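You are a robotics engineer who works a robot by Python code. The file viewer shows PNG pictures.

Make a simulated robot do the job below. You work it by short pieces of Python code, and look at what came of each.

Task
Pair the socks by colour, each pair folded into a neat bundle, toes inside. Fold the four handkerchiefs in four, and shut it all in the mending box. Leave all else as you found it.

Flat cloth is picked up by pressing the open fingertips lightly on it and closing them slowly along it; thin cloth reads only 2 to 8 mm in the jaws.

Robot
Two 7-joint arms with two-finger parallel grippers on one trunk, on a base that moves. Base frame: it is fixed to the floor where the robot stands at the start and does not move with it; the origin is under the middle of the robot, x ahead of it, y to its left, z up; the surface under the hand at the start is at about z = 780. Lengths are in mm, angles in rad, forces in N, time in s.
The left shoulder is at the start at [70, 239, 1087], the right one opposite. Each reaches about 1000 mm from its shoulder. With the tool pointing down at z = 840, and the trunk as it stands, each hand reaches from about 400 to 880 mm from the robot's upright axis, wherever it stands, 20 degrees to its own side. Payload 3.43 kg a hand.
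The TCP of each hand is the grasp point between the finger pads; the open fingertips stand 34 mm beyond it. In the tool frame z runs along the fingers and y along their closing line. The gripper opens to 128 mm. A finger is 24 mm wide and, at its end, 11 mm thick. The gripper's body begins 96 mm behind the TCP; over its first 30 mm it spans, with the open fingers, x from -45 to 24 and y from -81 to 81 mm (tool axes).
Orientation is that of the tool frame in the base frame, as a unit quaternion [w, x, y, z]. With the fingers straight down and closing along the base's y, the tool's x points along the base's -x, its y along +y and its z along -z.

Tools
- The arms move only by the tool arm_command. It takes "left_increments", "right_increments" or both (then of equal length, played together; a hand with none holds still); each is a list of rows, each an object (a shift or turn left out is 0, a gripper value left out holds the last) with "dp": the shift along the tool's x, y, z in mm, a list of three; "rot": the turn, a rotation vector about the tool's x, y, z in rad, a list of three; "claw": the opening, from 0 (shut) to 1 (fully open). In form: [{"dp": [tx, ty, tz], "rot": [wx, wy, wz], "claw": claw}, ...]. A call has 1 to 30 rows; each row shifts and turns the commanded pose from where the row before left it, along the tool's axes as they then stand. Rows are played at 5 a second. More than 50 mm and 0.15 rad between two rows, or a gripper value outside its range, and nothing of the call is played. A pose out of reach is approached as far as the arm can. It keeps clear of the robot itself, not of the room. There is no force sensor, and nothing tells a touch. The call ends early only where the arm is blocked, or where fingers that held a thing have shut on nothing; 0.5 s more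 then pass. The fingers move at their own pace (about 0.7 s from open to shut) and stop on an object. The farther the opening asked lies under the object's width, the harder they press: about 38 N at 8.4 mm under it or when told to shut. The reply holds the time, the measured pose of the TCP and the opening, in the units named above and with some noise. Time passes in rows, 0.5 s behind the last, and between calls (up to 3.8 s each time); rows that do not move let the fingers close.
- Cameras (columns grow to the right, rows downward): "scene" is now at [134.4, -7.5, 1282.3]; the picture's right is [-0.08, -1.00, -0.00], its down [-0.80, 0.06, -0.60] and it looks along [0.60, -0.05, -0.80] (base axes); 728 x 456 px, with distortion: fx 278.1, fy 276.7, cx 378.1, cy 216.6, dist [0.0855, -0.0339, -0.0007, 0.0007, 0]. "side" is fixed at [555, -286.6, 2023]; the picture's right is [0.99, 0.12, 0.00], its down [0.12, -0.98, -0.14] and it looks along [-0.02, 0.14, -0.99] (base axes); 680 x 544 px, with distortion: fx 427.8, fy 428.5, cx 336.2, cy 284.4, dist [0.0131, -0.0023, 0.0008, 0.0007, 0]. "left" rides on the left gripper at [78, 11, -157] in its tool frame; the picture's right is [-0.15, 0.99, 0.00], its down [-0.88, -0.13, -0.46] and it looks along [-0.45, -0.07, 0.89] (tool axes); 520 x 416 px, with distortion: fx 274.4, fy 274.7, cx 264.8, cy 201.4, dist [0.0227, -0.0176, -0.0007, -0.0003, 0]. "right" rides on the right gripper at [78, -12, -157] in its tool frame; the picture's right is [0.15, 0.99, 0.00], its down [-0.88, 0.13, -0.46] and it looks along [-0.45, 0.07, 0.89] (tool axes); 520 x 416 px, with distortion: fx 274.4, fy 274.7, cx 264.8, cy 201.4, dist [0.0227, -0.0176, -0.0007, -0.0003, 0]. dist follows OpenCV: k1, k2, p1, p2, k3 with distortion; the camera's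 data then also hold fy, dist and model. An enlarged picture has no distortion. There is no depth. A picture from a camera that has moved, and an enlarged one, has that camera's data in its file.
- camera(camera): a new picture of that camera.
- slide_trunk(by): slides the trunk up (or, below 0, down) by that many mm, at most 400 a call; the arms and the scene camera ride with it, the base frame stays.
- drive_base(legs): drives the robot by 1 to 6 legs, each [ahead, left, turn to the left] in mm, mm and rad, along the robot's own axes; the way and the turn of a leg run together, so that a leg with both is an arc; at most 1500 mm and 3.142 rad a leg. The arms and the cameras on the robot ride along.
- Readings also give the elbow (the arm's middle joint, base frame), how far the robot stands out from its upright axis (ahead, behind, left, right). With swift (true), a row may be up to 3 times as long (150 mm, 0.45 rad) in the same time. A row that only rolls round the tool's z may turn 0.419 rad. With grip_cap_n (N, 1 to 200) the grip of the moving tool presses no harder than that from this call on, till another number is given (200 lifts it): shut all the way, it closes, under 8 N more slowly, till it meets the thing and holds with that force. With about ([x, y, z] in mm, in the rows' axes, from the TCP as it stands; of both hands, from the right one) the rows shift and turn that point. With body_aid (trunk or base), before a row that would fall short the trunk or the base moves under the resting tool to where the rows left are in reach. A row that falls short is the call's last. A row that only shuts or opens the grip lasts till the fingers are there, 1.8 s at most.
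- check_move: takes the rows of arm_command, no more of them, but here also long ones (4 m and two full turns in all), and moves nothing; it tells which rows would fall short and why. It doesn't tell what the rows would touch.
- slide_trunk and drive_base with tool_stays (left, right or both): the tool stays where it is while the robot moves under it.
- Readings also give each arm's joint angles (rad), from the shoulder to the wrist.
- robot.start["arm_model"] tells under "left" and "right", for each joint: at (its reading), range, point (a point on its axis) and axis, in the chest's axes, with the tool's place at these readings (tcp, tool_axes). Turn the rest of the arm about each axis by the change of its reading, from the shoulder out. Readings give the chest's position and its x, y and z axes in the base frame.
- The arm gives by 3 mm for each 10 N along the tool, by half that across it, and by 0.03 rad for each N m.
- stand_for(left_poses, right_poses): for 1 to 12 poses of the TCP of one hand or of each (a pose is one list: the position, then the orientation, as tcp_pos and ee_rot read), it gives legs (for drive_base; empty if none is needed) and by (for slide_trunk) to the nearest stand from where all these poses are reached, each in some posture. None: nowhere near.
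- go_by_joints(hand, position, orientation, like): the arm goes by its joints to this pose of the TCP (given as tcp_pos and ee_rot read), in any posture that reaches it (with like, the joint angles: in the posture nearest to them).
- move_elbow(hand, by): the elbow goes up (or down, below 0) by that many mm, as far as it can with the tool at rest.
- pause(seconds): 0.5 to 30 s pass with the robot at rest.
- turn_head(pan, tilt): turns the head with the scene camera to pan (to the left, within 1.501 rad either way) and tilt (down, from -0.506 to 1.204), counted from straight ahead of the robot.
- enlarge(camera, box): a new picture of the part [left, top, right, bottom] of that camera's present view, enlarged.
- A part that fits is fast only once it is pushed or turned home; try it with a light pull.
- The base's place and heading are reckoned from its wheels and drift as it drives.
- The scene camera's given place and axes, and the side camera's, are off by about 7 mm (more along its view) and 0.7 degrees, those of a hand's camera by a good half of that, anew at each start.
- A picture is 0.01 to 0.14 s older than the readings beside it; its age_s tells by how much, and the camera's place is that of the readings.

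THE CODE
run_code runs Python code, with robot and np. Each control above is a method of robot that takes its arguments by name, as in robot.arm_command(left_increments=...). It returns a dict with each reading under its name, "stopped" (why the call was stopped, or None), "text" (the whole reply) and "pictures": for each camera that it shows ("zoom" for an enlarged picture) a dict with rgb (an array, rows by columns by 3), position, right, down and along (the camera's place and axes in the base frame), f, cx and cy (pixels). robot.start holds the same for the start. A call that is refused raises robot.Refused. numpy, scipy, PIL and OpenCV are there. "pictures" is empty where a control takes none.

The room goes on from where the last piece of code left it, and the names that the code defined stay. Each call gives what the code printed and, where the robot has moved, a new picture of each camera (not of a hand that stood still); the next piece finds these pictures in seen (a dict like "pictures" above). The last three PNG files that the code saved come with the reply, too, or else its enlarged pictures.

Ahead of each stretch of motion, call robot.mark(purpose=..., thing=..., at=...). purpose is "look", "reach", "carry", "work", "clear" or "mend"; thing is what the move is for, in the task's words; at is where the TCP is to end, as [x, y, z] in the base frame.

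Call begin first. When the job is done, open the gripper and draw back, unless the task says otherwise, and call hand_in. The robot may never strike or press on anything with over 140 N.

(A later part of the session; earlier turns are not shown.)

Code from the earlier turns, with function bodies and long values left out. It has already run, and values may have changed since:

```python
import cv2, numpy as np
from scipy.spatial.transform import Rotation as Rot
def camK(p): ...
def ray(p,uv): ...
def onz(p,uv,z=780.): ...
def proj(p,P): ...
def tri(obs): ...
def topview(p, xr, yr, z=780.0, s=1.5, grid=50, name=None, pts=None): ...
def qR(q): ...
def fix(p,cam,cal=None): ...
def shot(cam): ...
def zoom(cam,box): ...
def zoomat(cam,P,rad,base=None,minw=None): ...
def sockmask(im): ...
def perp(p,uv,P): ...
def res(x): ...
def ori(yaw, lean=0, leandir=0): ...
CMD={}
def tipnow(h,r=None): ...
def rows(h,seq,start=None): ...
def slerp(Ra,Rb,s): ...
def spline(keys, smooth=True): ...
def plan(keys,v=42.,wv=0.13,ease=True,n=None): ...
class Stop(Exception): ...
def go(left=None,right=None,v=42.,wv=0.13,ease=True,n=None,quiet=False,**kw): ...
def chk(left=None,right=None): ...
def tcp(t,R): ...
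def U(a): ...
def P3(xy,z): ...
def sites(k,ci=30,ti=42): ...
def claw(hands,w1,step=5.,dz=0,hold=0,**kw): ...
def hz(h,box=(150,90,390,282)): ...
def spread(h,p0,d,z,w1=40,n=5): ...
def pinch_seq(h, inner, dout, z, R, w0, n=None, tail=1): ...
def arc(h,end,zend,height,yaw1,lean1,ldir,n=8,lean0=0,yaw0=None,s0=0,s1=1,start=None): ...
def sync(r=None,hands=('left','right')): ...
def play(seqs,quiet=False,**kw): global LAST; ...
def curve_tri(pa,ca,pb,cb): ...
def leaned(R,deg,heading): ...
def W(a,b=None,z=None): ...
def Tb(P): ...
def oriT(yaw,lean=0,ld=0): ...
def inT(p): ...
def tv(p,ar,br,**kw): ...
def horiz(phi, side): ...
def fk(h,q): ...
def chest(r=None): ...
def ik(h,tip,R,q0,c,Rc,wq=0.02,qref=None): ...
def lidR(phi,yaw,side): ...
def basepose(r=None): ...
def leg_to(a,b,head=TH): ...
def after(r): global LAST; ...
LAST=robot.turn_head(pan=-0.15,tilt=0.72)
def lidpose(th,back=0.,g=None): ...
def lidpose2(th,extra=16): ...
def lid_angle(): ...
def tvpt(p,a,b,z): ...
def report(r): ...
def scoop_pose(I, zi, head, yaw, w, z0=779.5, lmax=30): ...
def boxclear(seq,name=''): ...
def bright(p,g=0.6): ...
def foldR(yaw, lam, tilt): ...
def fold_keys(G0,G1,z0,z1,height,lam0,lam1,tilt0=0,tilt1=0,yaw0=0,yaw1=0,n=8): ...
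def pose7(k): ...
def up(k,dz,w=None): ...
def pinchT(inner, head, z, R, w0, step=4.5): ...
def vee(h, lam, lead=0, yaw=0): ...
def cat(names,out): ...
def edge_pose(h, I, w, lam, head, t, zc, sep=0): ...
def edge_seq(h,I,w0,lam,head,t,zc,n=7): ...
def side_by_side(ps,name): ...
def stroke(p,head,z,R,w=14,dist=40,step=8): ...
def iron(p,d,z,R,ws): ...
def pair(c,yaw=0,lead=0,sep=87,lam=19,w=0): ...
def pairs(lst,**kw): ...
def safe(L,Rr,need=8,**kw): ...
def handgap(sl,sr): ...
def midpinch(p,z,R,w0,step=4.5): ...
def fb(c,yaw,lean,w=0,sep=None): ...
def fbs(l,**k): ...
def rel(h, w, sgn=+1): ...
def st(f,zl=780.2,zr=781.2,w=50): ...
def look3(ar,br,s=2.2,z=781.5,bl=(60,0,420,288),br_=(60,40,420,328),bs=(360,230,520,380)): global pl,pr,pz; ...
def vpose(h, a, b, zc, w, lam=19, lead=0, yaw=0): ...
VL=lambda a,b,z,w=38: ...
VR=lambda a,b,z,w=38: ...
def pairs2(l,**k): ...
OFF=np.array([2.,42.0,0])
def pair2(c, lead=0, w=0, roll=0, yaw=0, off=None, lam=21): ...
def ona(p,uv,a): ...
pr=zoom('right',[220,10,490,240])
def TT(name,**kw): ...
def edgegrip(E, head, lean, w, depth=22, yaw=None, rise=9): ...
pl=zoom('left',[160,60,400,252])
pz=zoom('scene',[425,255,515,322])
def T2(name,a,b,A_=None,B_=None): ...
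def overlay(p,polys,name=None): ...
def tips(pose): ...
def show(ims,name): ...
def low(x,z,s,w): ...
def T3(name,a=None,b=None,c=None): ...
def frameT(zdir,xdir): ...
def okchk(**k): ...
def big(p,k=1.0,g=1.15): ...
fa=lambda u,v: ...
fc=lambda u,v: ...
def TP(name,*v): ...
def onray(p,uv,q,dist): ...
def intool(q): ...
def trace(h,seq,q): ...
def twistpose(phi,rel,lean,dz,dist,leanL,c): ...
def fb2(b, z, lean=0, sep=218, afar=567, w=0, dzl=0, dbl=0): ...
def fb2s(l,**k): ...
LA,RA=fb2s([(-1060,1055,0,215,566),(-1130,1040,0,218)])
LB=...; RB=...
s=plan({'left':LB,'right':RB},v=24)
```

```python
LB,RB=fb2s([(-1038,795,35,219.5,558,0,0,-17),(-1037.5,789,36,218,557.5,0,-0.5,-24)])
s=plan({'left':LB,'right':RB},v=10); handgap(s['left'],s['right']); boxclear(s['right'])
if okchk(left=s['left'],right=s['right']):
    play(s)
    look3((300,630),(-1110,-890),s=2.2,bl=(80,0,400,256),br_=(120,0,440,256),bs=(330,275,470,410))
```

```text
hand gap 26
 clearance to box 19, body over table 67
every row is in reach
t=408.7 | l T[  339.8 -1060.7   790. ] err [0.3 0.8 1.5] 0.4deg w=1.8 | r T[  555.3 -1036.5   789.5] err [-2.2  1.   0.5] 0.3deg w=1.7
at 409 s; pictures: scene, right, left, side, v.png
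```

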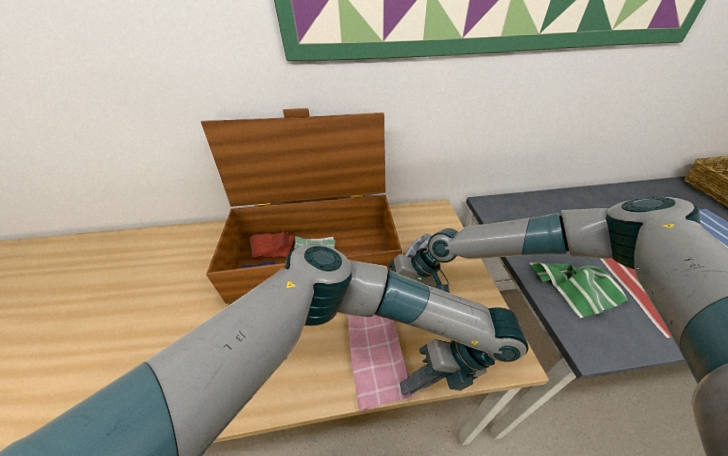

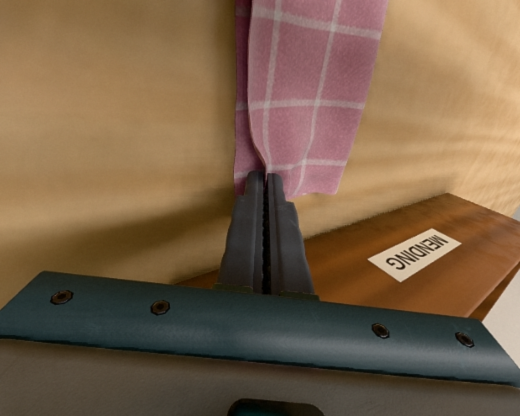

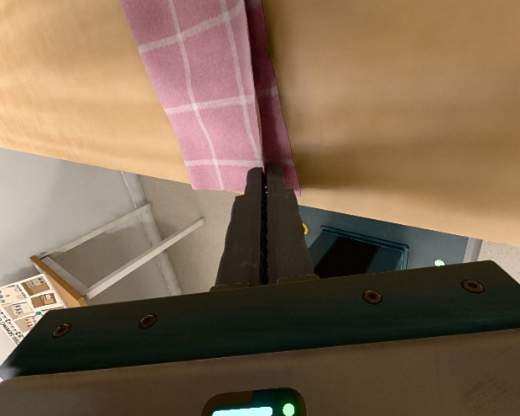

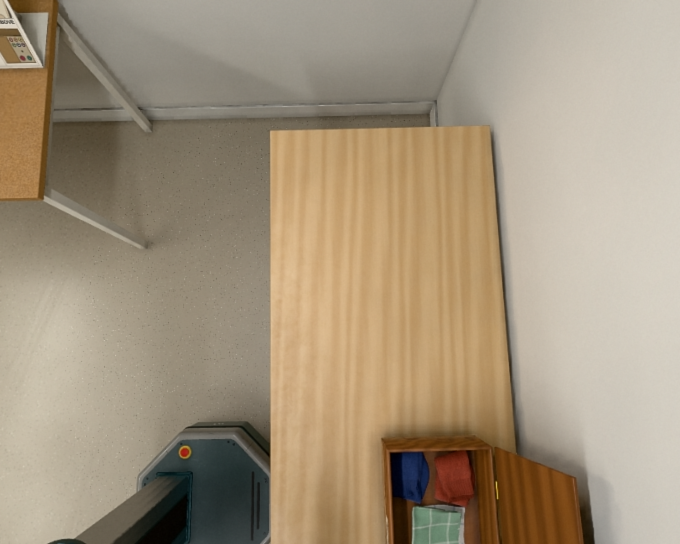

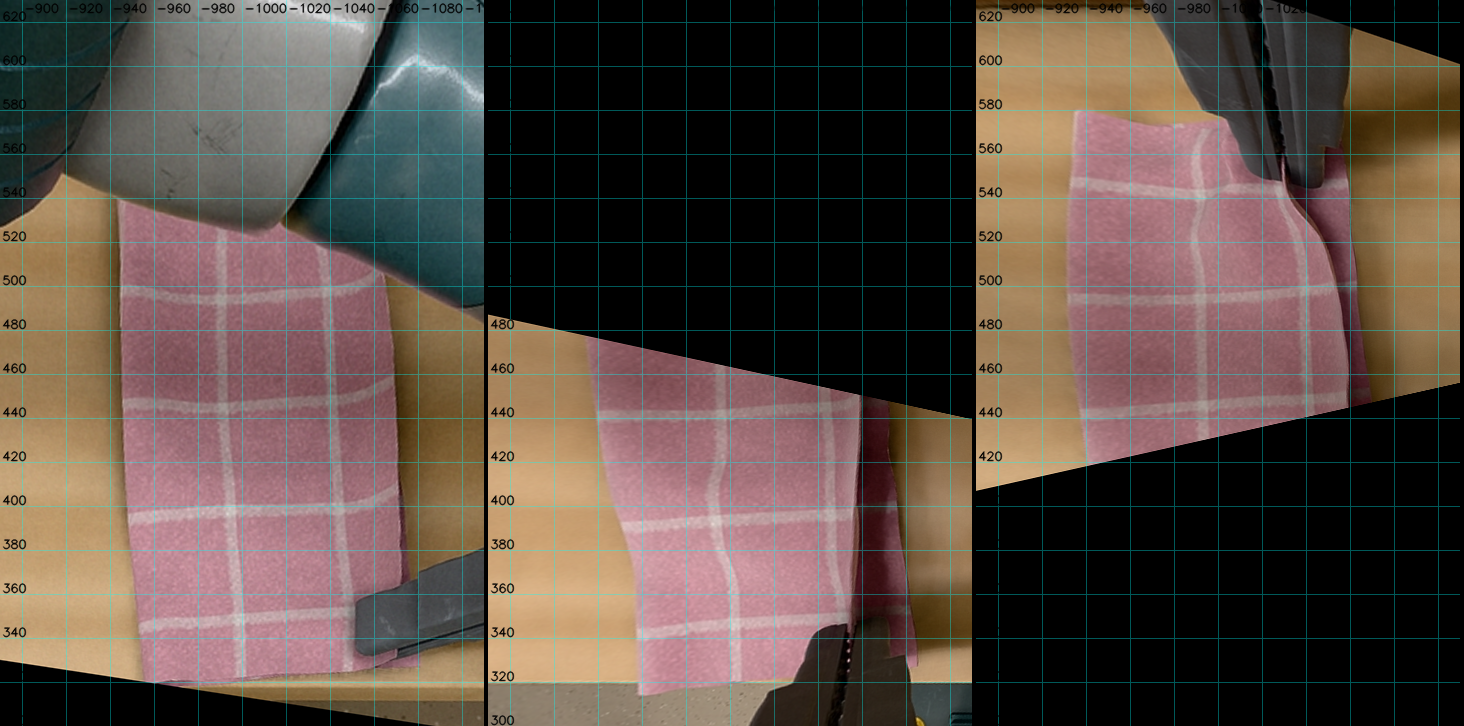

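```python
print(np.round(LAST['right_joint angles'],2),np.round(LAST['left_joint angles'],2))
s={h:[rel(h,7),rel(h,15)] for h in('left','right')}
cm=dict(CMD)
for h in s: CMD[h]=s[h][-1]
tl_,tr_=Tb(CMD['left'][0]),Tb(CMD['right'][0])
Lq=[(W(tl_+[0,-16,1]),CMD['left'][1],15),(W(tl_+[0,-30,16]),oriT(180,30,90),18),(W(345,-1070,860),oriT(175,14,90),24)]
Rq=[(W(tr_+[0,-20,1]),CMD['right'][1],15),(W(tr_+[0,-38,16]),oriT(0,32,90),18),(W(556,-1100,865),oriT(0,30,90),24)]
s2=plan({'left':Lq,'right':Rq},v=22); CMD.update(cm); s={h:s[h]+s2[h] for h in s}
handgap(s['left'],s['right']); boxclear(s['right'])
if okchk(left=s['left'],right=s['right']):
    robot.mark(purpose="clear",thing="pink handkerchief",at=[float(x) for x in tcp(Rq[-1][0],Rq[-1][1])])
    play(s); print(np.round(LAST['right_joint angles'],2),np.round(Tb(LAST['right_elbow'])))
    look3((300,630),(-1110,-890),s=2.2,bl=(80,0,400,256),br_=(160,0,480,256),bs=(330,275,470,410))
```

```text
[ 1.3  0.7 -1.9  1.6  1.8 -0.6  0.7] [ 1.2 -0.4 -2.   1.4 -1.7  1.9  1.9]
hand gap 21
 clearance to box 19, body over table 69
every row is in reach
t=410.9 | l T[  345.  -1068.9   861.3] err [0.  1.1 1.3] 0.3deg w=21.8 | r T[  554.3 -1098.6   865.8] err [-1.7  1.4  0.8] 0.3deg w=23.7 
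[ 1.5  0.8 -2.   1.8  1.8 -0.7  0.8] [  370. -1479.  1249.]
at 411 s; pictures: scene, right, left, side, v.png
```

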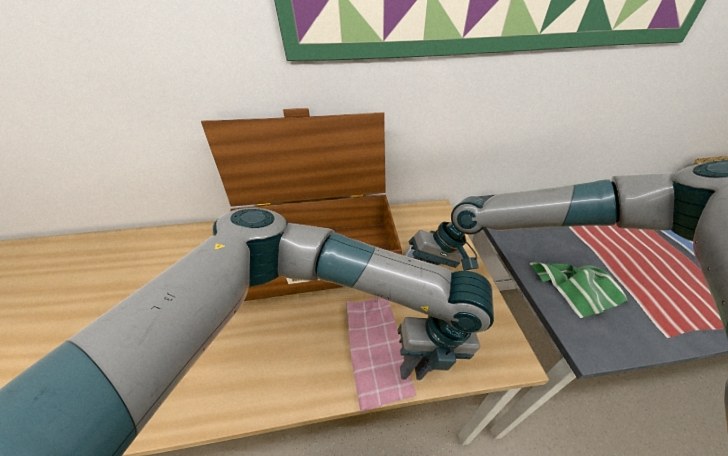

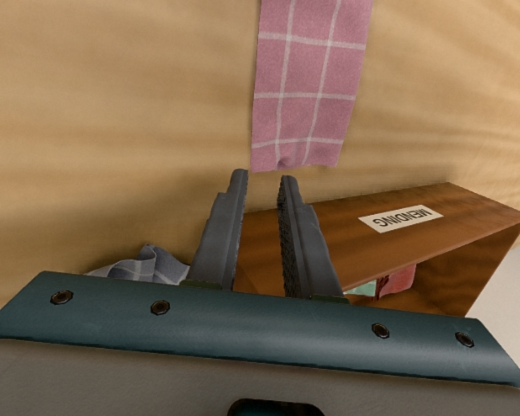

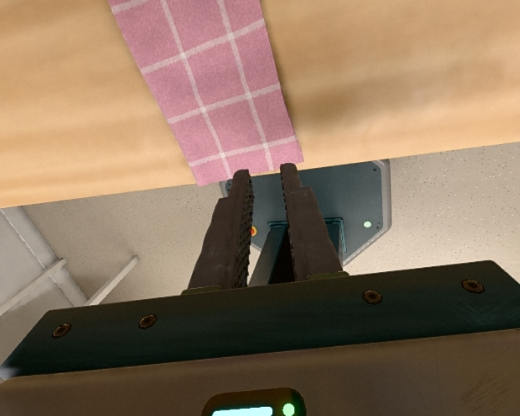

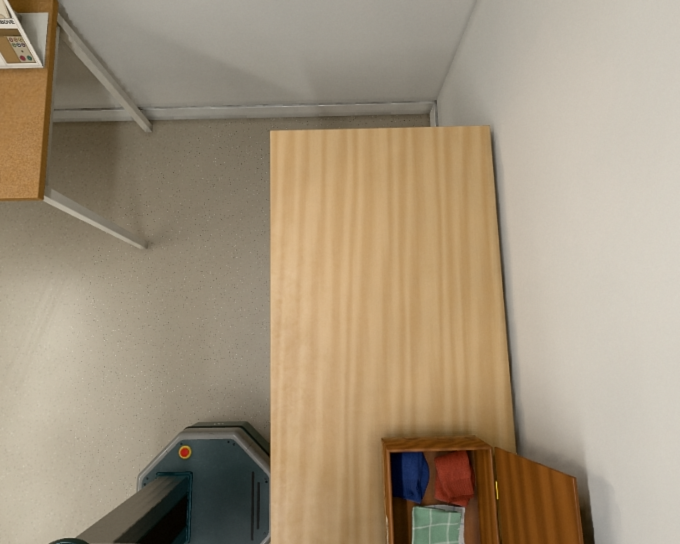

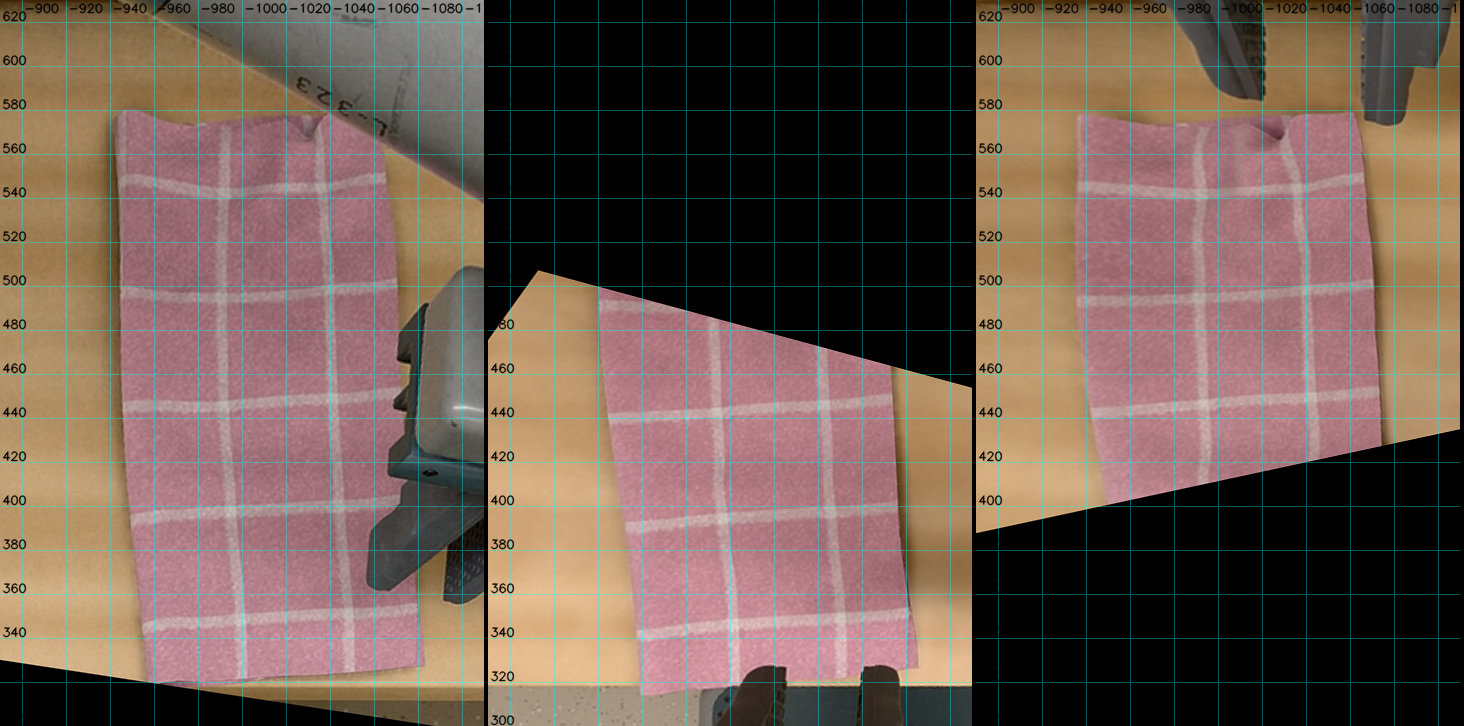

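```python
LAML,LAMR=31,10
def pair3(c,lead=0,w=0,yaw=0,off=None):
    off=OFF if off is None else off; c=np.array(c,float); o=Rot.from_euler('z',yaw,degrees=True).apply(off)
    return (W(c+o),vee('left',LAML,lead,yaw),w),(W(c-o),vee('right',LAMR,lead,yaw),w)
def pairs3(l,**k):
    ps=[pair3(*a,**k) for a in l]; return [p[0] for p in ps],[p[1] for p in ps]
VL=lambda a,b,z,w=38,yaw=3:vpose('left',a,b,z,w,LAML,0,yaw); VR=lambda a,b,z,w=38,yaw=3:vpose('right',a,b,z,w,LAMR,0,yaw)
l,r=VL(447.5,-953,780),VR(453,-1068,780); OFF=Rot.from_euler('z',-3,degrees=True).apply((Tb(l[0])-Tb(r[0]))/2); print(np.round(OFF,1)); handgap([l],[r])
for b in(-975,-982,-988,-994):
    for a,lead in((730,2),(712,-5),(690,-13)):
        x=pair3((a,b,799),lead); boxclear([x[1]],'b %d a %d'%(b,a))
```

```text
[ 0.3 46.5  2. ]
hand gap 36
b -975 a 730 clearance to box 10, body over table 136
b -975 a 712 clearance to box 10, body over table 133
b -975 a 690 clearance to box 10, body over table 119
b -982 a 730 clearance to box 3, body over table 136
b -982 a 712 clearance to box 3, body over table 133
b -982 a 690 clearance to box 3, body over table 119
b -988 a 730 clearance to box 0, body over table 136
b -988 a 712 clearance to box 0, body over table 133
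b -988 a 690 clearance to box 0, body over table 119
b -994 a 730 clearance to box 2, body over table 136
b -994 a 712 clearance to box 2, body over table 133
b -994 a 690 clearance to box 2, body over table 119
at 411 s; pictures: none, as the robot has not moved
```

```python
LAML,LAMR=33,7
Lq=[(W(352,-1010,878),oriT(160,4,-90),28),(W(385,-935,875),oriT(125,20,-90),34),VL(440,-930,830),VL(447.5,-950,798)]
Rq=[(W(540,-1135,880),oriT(-18,22,90),28),(W(500,-1135,875),oriT(-55,12,90),34),VR(458,-1090,830),VR(453,-1069,798)]
s=plan({'left':Lq,'right':Rq}); boxclear(s['left']); boxclear(s['right']); handgap(s['left'],s['right']); print(len(s['left']))
l,r=VL(447.5,-953,780),VR(453,-1068,780); OFF=Rot.from_euler('z',-3,degrees=True).apply((Tb(l[0])-Tb(r[0]))/2); print(np.round(OFF,1))
Lc,Rc=pairs3([((450,-1012,930),0,0,3),((545,-1000,1062),5),((785,-985,1040),14),((850,-985,925),19),((762,-985,862),4),((725,-985,799),0),((695,-985,800),-11)])
chk(left=s['left'],right=s['right']); chk(left=Lq+Lc,right=Rq+Rc)
cC=np.array(LAST['chest position']); _=trace('right',Rq+Rc,np.array(LAST['right_joint angles']))
```

```text
clearance to box 97, body over table 109
 clearance to box 56, body over table 143
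hand gap 25
16
[ 0.3 46.6  2.5]
every row is in reach
every row is in reach
[  540. -1135.   880.] [ 1.6  0.8 -2.   1.9  1.7 -0.8  1.2] 0.0 0.000 [  368. -1486.  1280.]
[  500. -1135.   875.] [ 1.6  0.8 -2.1  2.   1.4 -0.9  2.2] 0.0 0.000 [  381. -1471.  1287.]
[  457. -1078.   831.] [ 1.3  0.7 -1.8  2.1  1.2 -1.2  3. ] 0.0 0.000 [  393. -1432.  1181.]
[  452. -1057.   799.] [ 1.1  0.6 -1.7  2.   1.1 -1.3  3. ] 0.0 0.000 [  388. -1414.  1138.]
[  452. -1059.   927.] [ 1.1  0.6 -1.3  2.2  1.3 -1.7  3. ] 0.0 0.000 [  383. -1416.  1130.]
[  545. -1047.  1059.] [ 1.3  0.5 -1.1  2.   1.4 -1.8  2.9] 0.0 0.000 [  430. -1384.  1213.]
[  785. -1032.  1037.] [ 1.4  0.3 -1.2  1.1  1.2 -1.5  2.4] 0.0 0.000 [  470. -1285.  1240.]
[  850. -1032.   922.] [ 1.3  0.1 -1.3  0.8  1.1 -1.2  2.2] 0.0 0.000 [  469. -1232.  1192.]
[  762. -1032.   859.] [ 1.2  0.2 -1.3  0.9  1.2 -1.4  2.2] 0.0 0.000 [  458. -1244.  1159.]
[  725. -1032.   796.] [ 1.1  0.2 -1.3  0.9  1.2 -1.4  2.2] 0.0 0.000 [  445. -1245.  1125.]
[  695. -1032.   797.] [ 1.2  0.1 -1.3  0.7  1.3 -1.5  2.1] 0.0 0.000 [  450. -1213.  1130.]
at 411 s; pictures: scene, side
```

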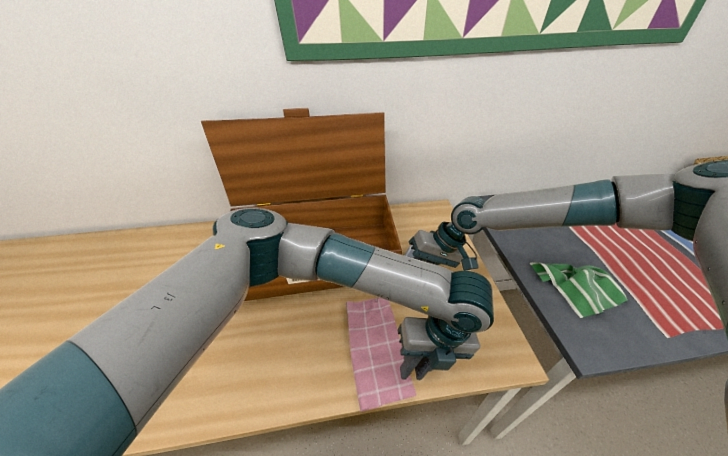

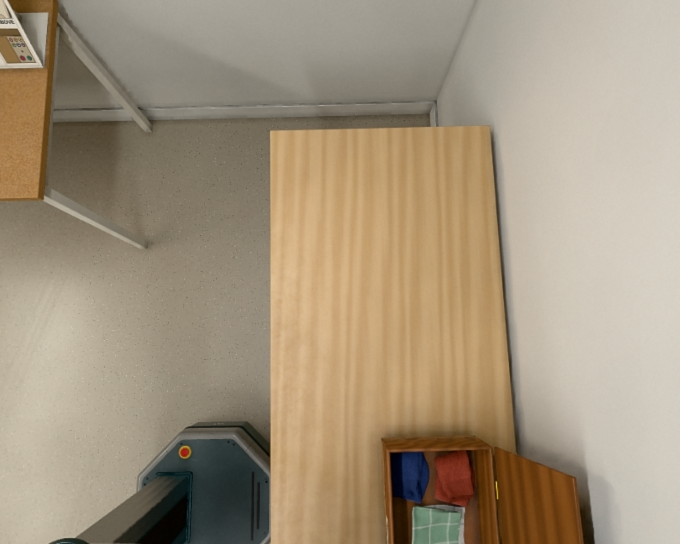

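```python
robot.mark(purpose="reach",thing="pink handkerchief",at=[float(x) for x in tcp(Rq[-1][0],Rq[-1][1])])
play(s); print(np.round(LAST['right_joint angles'],2),np.round(Tb(LAST['right_elbow'])))
look3((300,610),(-1110,-910),s=2.4,bl=(60,0,460,320),br_=(60,0,460,320),bs=(330,275,470,410))
```

```text
t=415.2 | l T[ 448.9 -957.8  806.4] err [0.8 2.2 1.8] 0.4deg w=36.8 | r T[  450.1 -1054.8   800.9] err [-2.3  2.3  1.5] 0.4deg w=38.6 
[ 1.2  0.6 -1.8  2.   1.1 -1.2  3. ] [  398. -1409.  1160.]
at 415 s; pictures: scene, right, left, side, v.png
```

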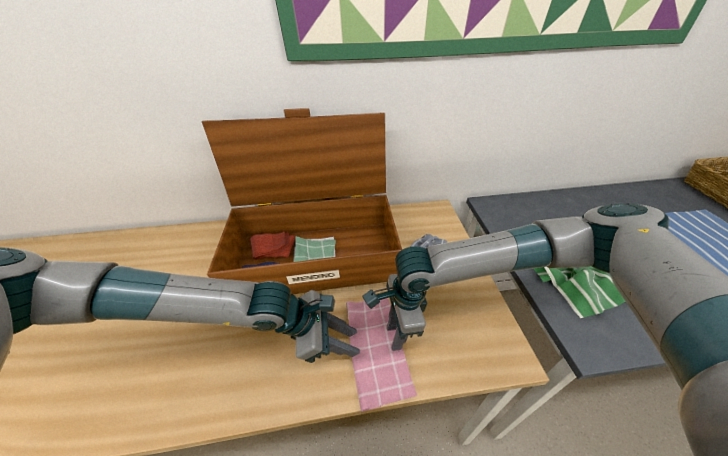

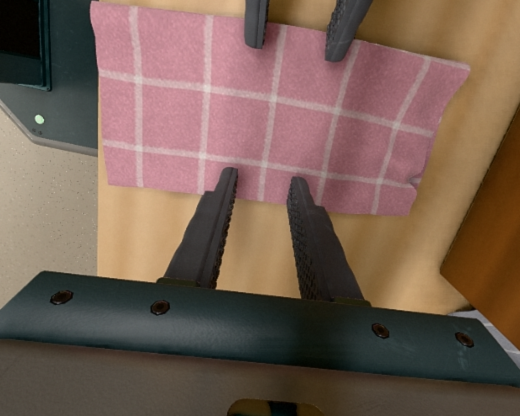

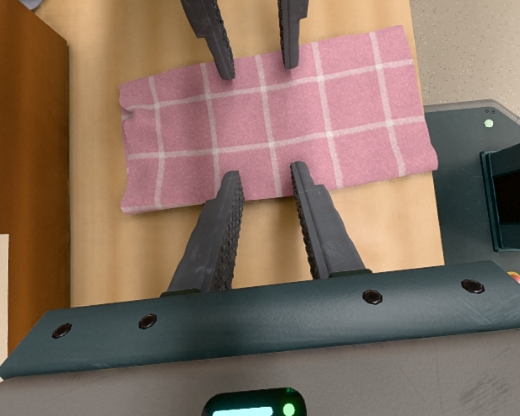

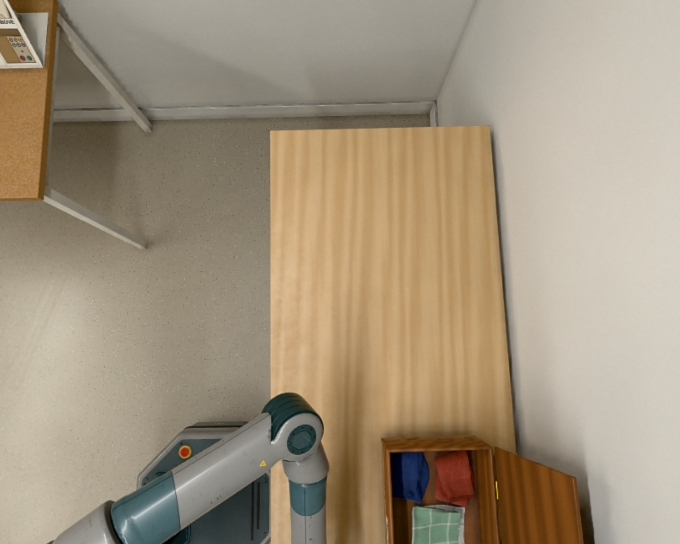

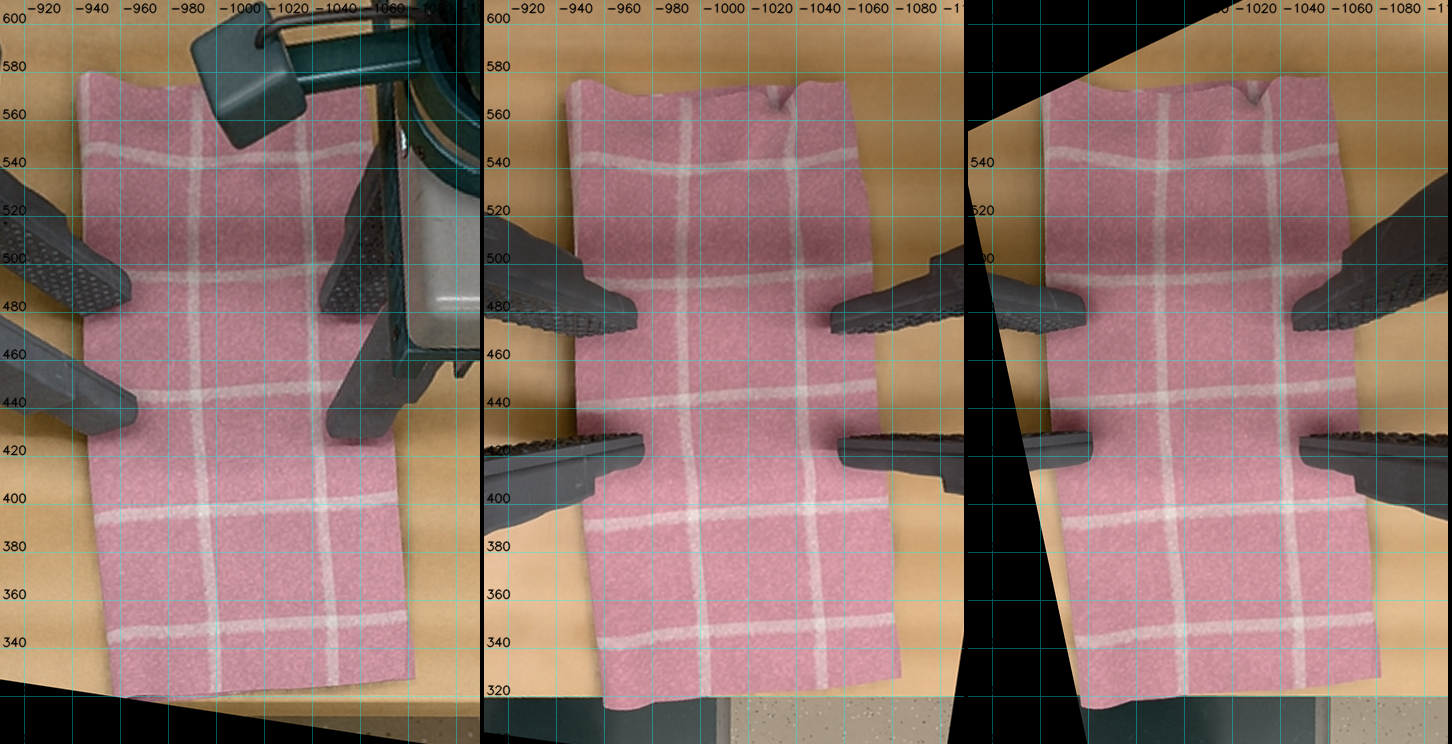

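```python
tilt={}
for h in('left','right'):
    R=qR(LAST[h+'_ee_rot']); Rc_=CMD[h][1]; tilt[h]=np.degrees(np.arcsin(R[2,1])-np.arcsin(Rc_[2,1])); print(h,tilt[h].round(2))
def level(pose,h):
    t,R,w=pose; ax=np.cross(R[:,1],[0,0,1.]); ax/=np.linalg.norm(ax)
    return (t,Rot.from_rotvec(-ax*np.radians(0.7*tilt[h])).as_matrix()@R,w)
PL=lambda z,w=38:level(VL(443.7,-955.7,z,w),'left'); PR=lambda z,w=38:level(VR(454.8,-1067.8,z,w),'right')
print(np.degrees(np.arcsin(PL(780)[1][2,1])).round(2),np.degrees(np.arcsin(PR(780)[1][2,1])).round(2))
Ls=[PL(789),PL(781),PL(776.6),PL(776.3)]; Rs=[PR(789),PR(782),PR(777.9),PR(777.6)]
for i,w in enumerate((34,30,26,22)): Ls.append(PL(776.3-0.05*(i+1),w)); Rs.append(PR(777.6-0.05*(i+1),w))
handgap(Ls,Rs)
if okchk(left=Ls,right=Rs):
    robot.mark(purpose="work",thing="pink handkerchief",at=[float(x) for x in tcp(Rs[-1][0],Rs[-1][1])])
    play({'left':Ls,'right':Rs})
    look3((300,610),(-1110,-910),s=2.4,bl=(60,0,460,320),br_=(60,0,460,320),bs=(330,275,470,410))
```

```text
left -0.44
right -0.04
0.31 0.03
hand gap 31
every row is in reach
t=417.9 | l T[ 445.2 -964.3  788.1] err [1.  1.5 5.4] 0.6deg w=21.7 | r T[  452.6 -1054.4   783.6] err [-1.6  1.5  4.8] 0.4deg w=22.0
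at 418 s; pictures: scene, right, left, side, v.png
```

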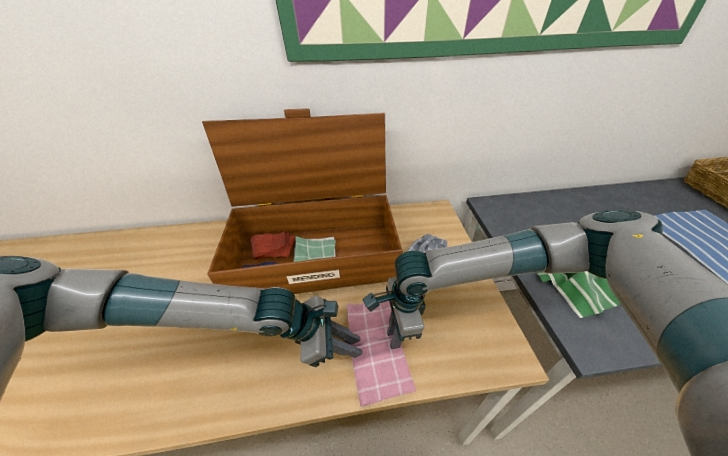

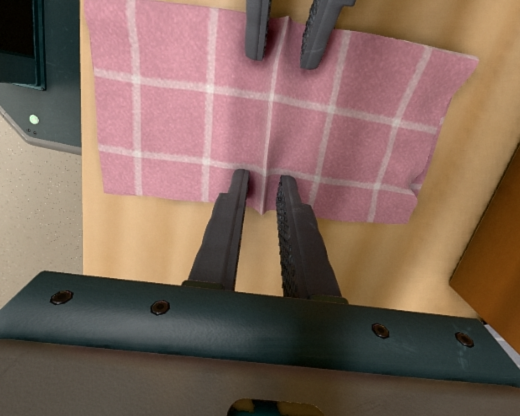

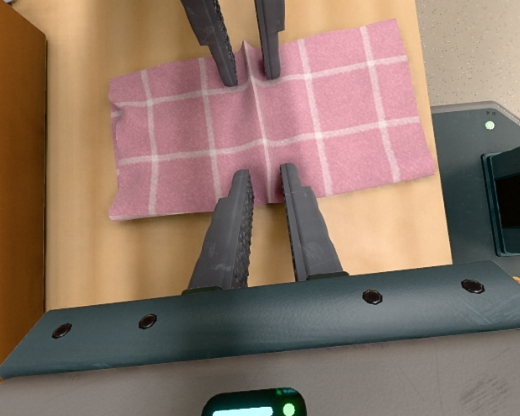

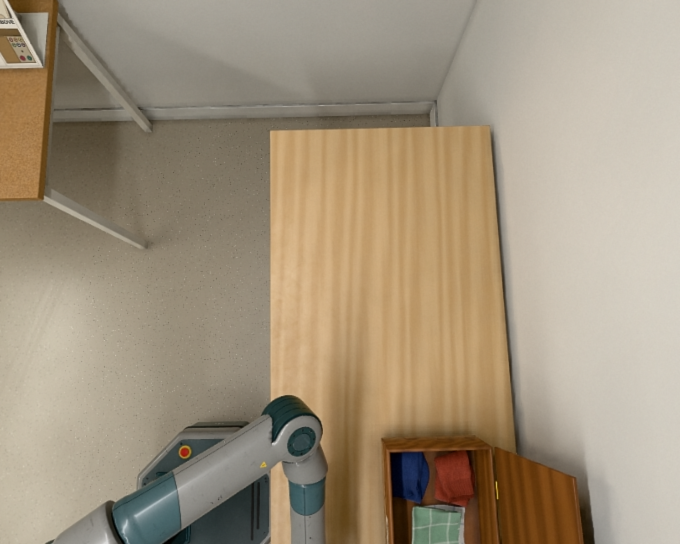

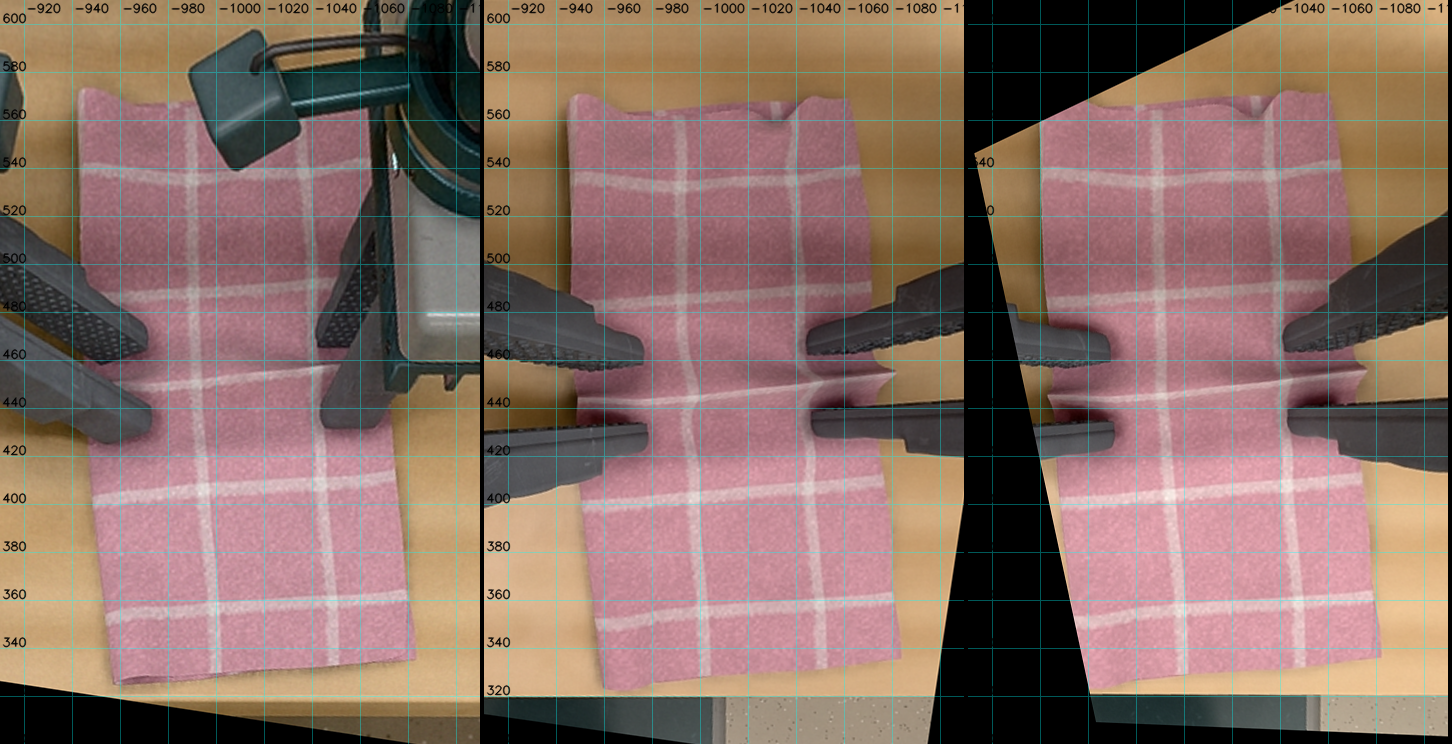

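```python
Ls=[];Rs=[]
for i,w in enumerate((17.5,13,8.5,4,0)): Ls.append(PL(776.1+0.1*(i+1),w)); Rs.append(PR(777.4+0.1*(i+1),w))
r=play({'left':Ls,'right':Rs})
wl,wr=r['left_grip_width'],r['right_grip_width']
tl_,tr_=Tb(CMD['left'][0]),Tb(CMD['right'][0]); C0=(tl_+tr_)/2; OFF=Rot.from_euler('z',-3,degrees=True).apply((tl_-tr_)/2); OFF[2]+=0.4; print(OFF,C0)
if min(wl,wr)>1.5:
    LA,RA=pairs3([((C0[0],C0[1],800),0,0,3),((C0[0],C0[1],860),0,0,3),((C0[0]+6,C0[1]+1,930),0,0,3)])
    s=plan({'left':LA,'right':RA},v=26)
    if okchk(left=s['left'],right=s['right']):
        play(s)
        pl=zoom('left',[160,20,380,196]); pr=zoom('right',[170,20,390,196]); pz=zoom('scene',[330,280,440,380]); show([big(pl),big(pr),big(pz)],'w.png')
```

```text
t=424.6 | l T[ 445.1 -964.3  788.1] err [0.8 1.4 4.9] 0.6deg w=3.4 | r T[  452.9 -1054.4   783.6] err [-1.3  1.5  4.3] 0.3deg w=3.1 
[-2.6 45.3  2.3] [  449.2 -1010.8   781.2]
every row is in reach
t=427.5 | l T[ 450.2 -963.6  934.2] err [-0.   1.2  1.9] 0.3deg w=3.2 | r T[  458.9 -1054.3   929. ] err [-1.3  0.7  1.3] 0.2deg w=3.1
at 428 s; pictures: scene, right, left, side, w.png
```

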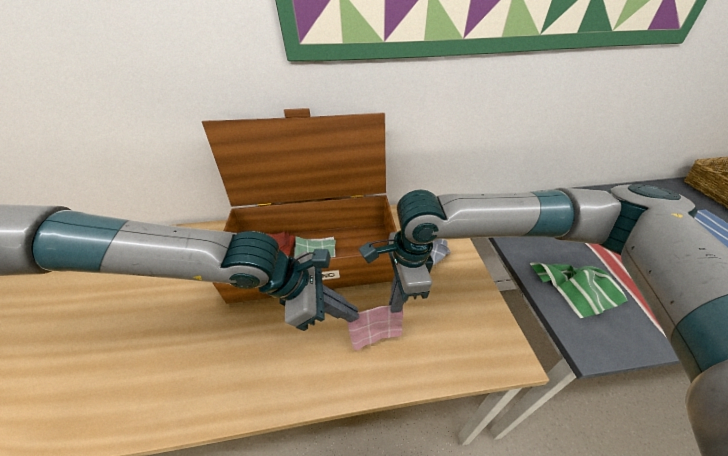

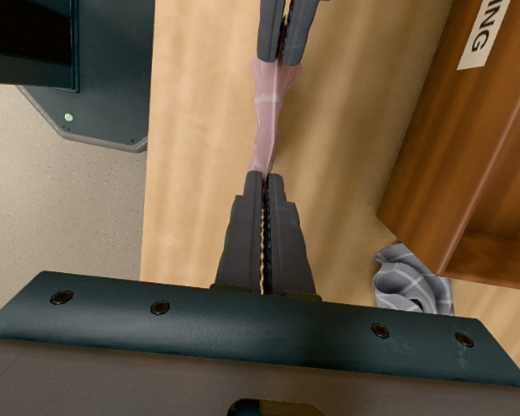

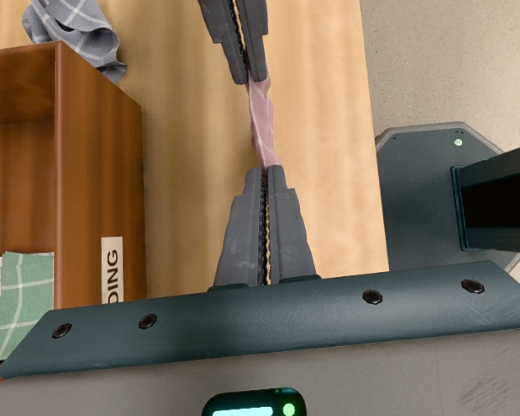

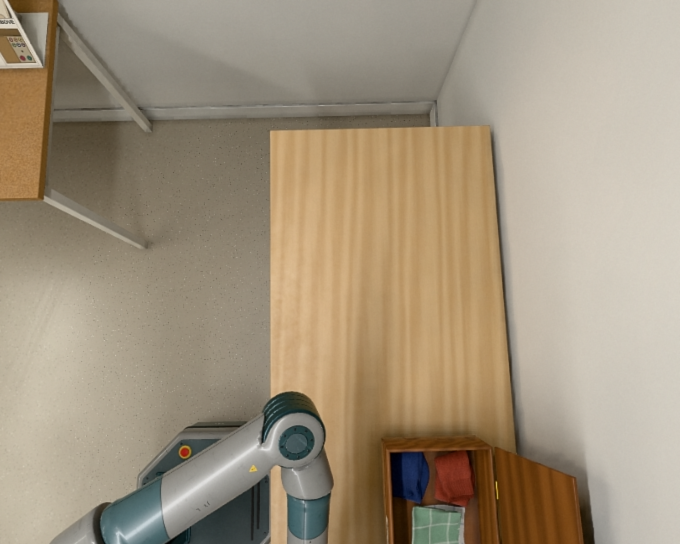

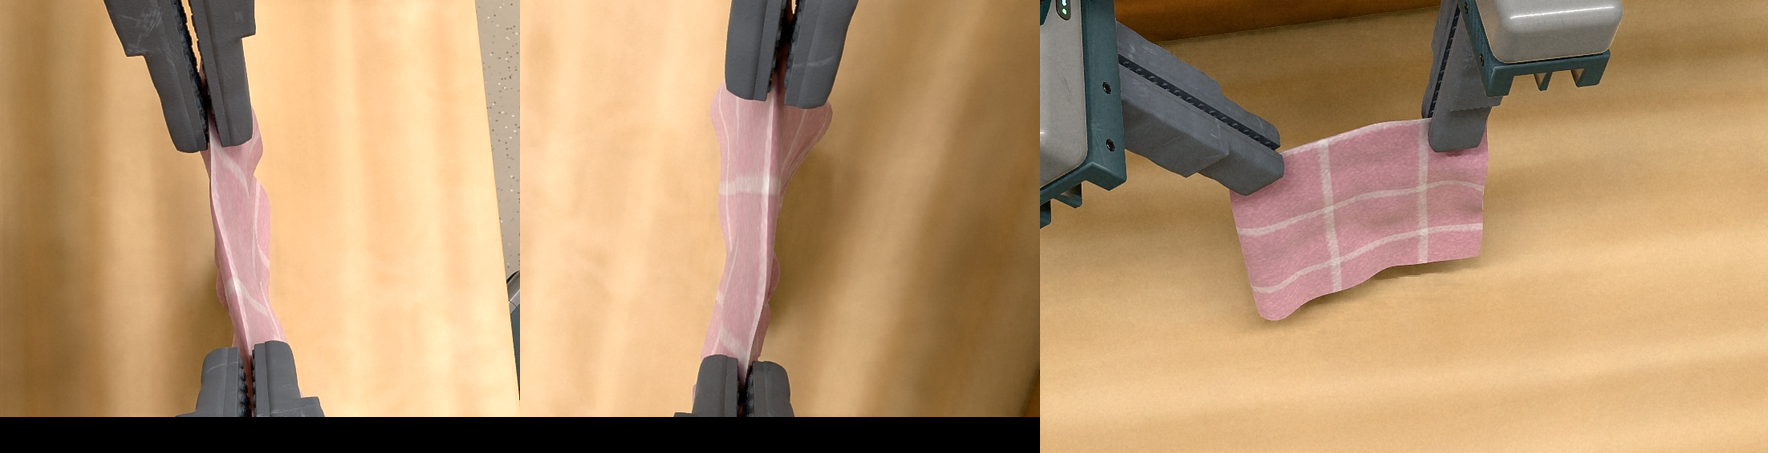

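```python
LA,RA=pairs3([((475,-1005,990),2,0,2),((550,-995,1055),5,0,0),((670,-988,1062),10,0,-1),((785,-984,1035),14,0,-1),((838,-983,970),17,0,-1),((848,-983,918),18,0,-1)])
LB,RB=pairs3([((848,-983,902),18,0,-1),((824,-983,893),13,0,-1),((792,-983,880),9,0,-1),((760,-983,856),5,0,-1),((737,-983,826),2,0,-1),((727,-983,798),0,0,-1)])
s=plan({'left':LA+LB,'right':RA+RB},v=30); boxclear(s['left']); boxclear(s['right'])
s=plan({'left':LA,'right':RA},v=36)
if okchk(left=s['left']+LB,right=s['right']+RB):
    robot.mark(purpose="carry",thing="pink handkerchief",at=[float(x) for x in tcp(RB[-1][0],RB[-1][1])])
    play(s)
    pl=zoom('left',[160,20,380,236]); pr=zoom('right',[150,0,370,216]); pz=zoom('scene',[285,185,415,280]); show([big(pl),big(pr),big(pz)],'w.png')
```

```text
clearance to box 13, body over table 104
 clearance to box 9, body over table 139
every row is in reach
t=433.7 | l T[ 846.1 -936.7  925.4] err [-0.1  1.   5.1] 0.3deg w=3.2 | r T[  848.3 -1026.9   915.4] err [-1.5  1.4 -0.3] 0.6deg w=3.1
at 434 s; pictures: scene, right, left, side, w.png
```

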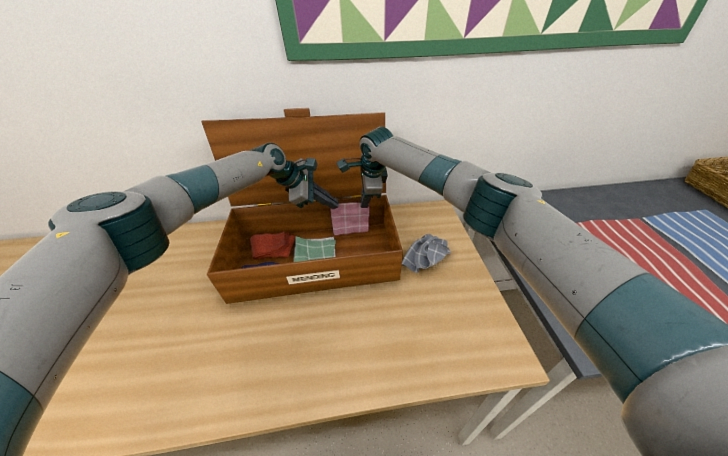

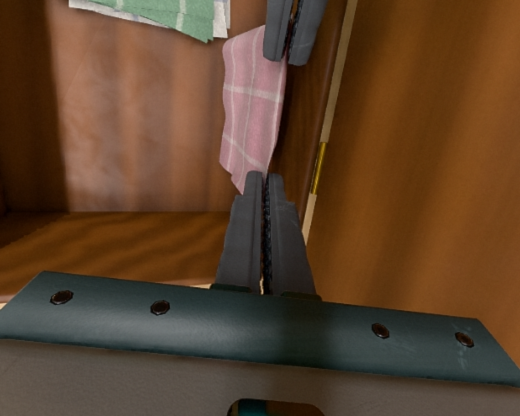

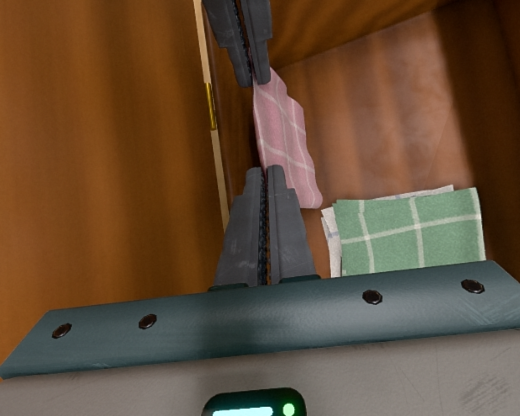

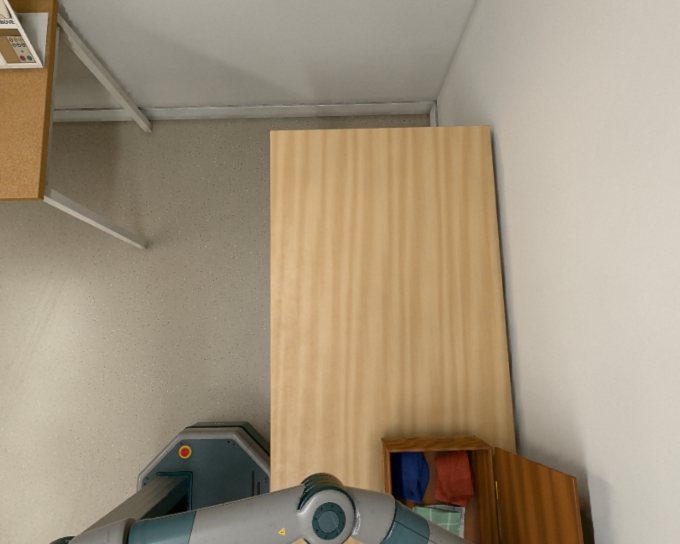

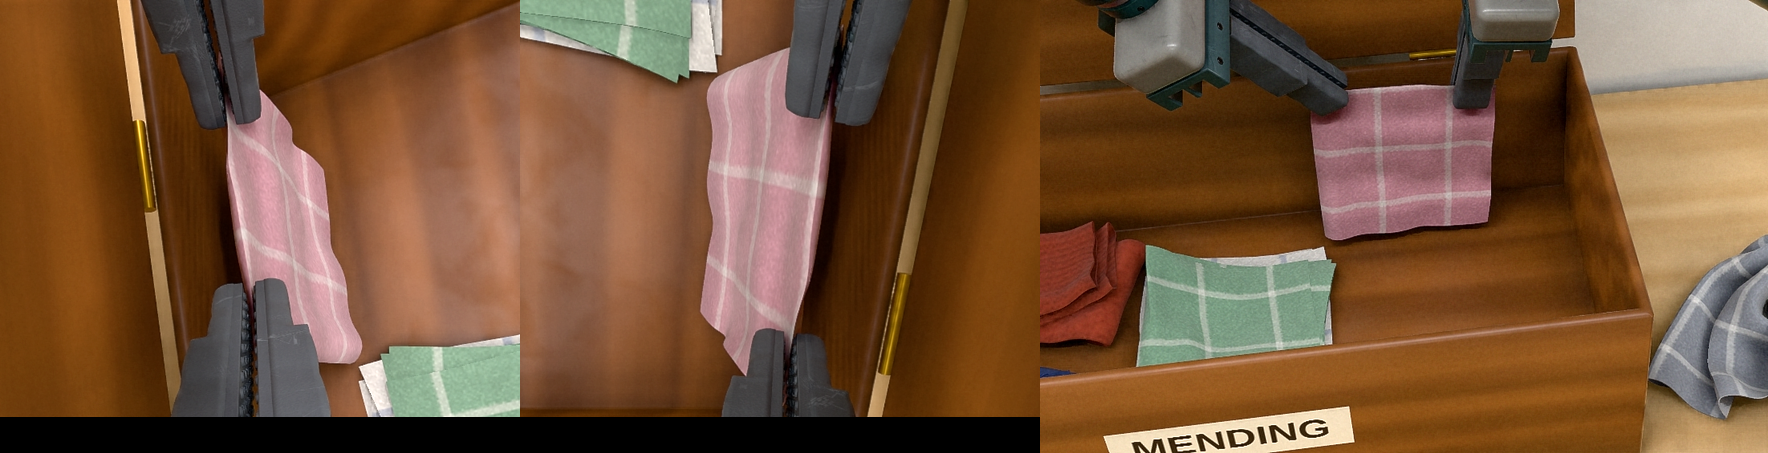

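```python
print(np.round(LAST['left_joint angles'],2),np.round(Tb(LAST['left_elbow'])),np.round(LAST['right_joint angles'],2),LAST['chest position'])
r=robot.camera(camera='scene'); print([l for l in r['text'].split('\n') if 'tcp' in l])
TP('hem left',(pl,(357,362)),(pr,(712-520,83)),(pz,(1327-1040,240))); TP('hem right',(pl,(297,147)),(pr,(701-520,314)),(pz,(1488-1040,223)))
```

```text
[ 1.4  0.2 -1.6  0.8 -1.2  0.9 -1.3] [ 473. -645. 1211.] [ 1.3  0.1 -1.3  0.8  1.2 -1.2  2.2] [130.4, -943.7, 1292.8]
[]
hem left [ 833.  -918.5  801.4] [0.4, 1.1, 0.8]
hem right [  838.8 -1040.8   805.1] [13.8, 6.5, 7.8]
at 434 s; pictures: none, as the robot has not moved
```

```python
LB,RB=pairs3([((849,-984,904),18,0,-1),((820,-984,898),13,0,-1),((786,-984,885),8,0,-1),((753,-984,860),4,0,-1),((730,-984,827),0,0,-1),((720,-984,798),-3,0,-1)])
s=plan({'left':LB,'right':RB},v=20); boxclear(s['left']); boxclear(s['right'])
if okchk(left=s['left'],right=s['right']):
    play(s)
    pl=zoom('left',[110,20,340,250]); pr=zoom('right',[200,0,450,236]); show([big(pl),big(pr)],'w.png')
```

```text
clearance to box 12, body over table 103
 clearance to box 8, body over table 137
every row is in reach
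t=437.4 | l T[ 718.6 -937.4  804.4] err [0.4 1.3 4.1] 0.6deg w=3.2 | r T[  719.7 -1027.8   796.1] err [-2.1  1.5  0.4] 0.2deg w=3.1
at 437 s; pictures: scene, right, left, side, w.png
```

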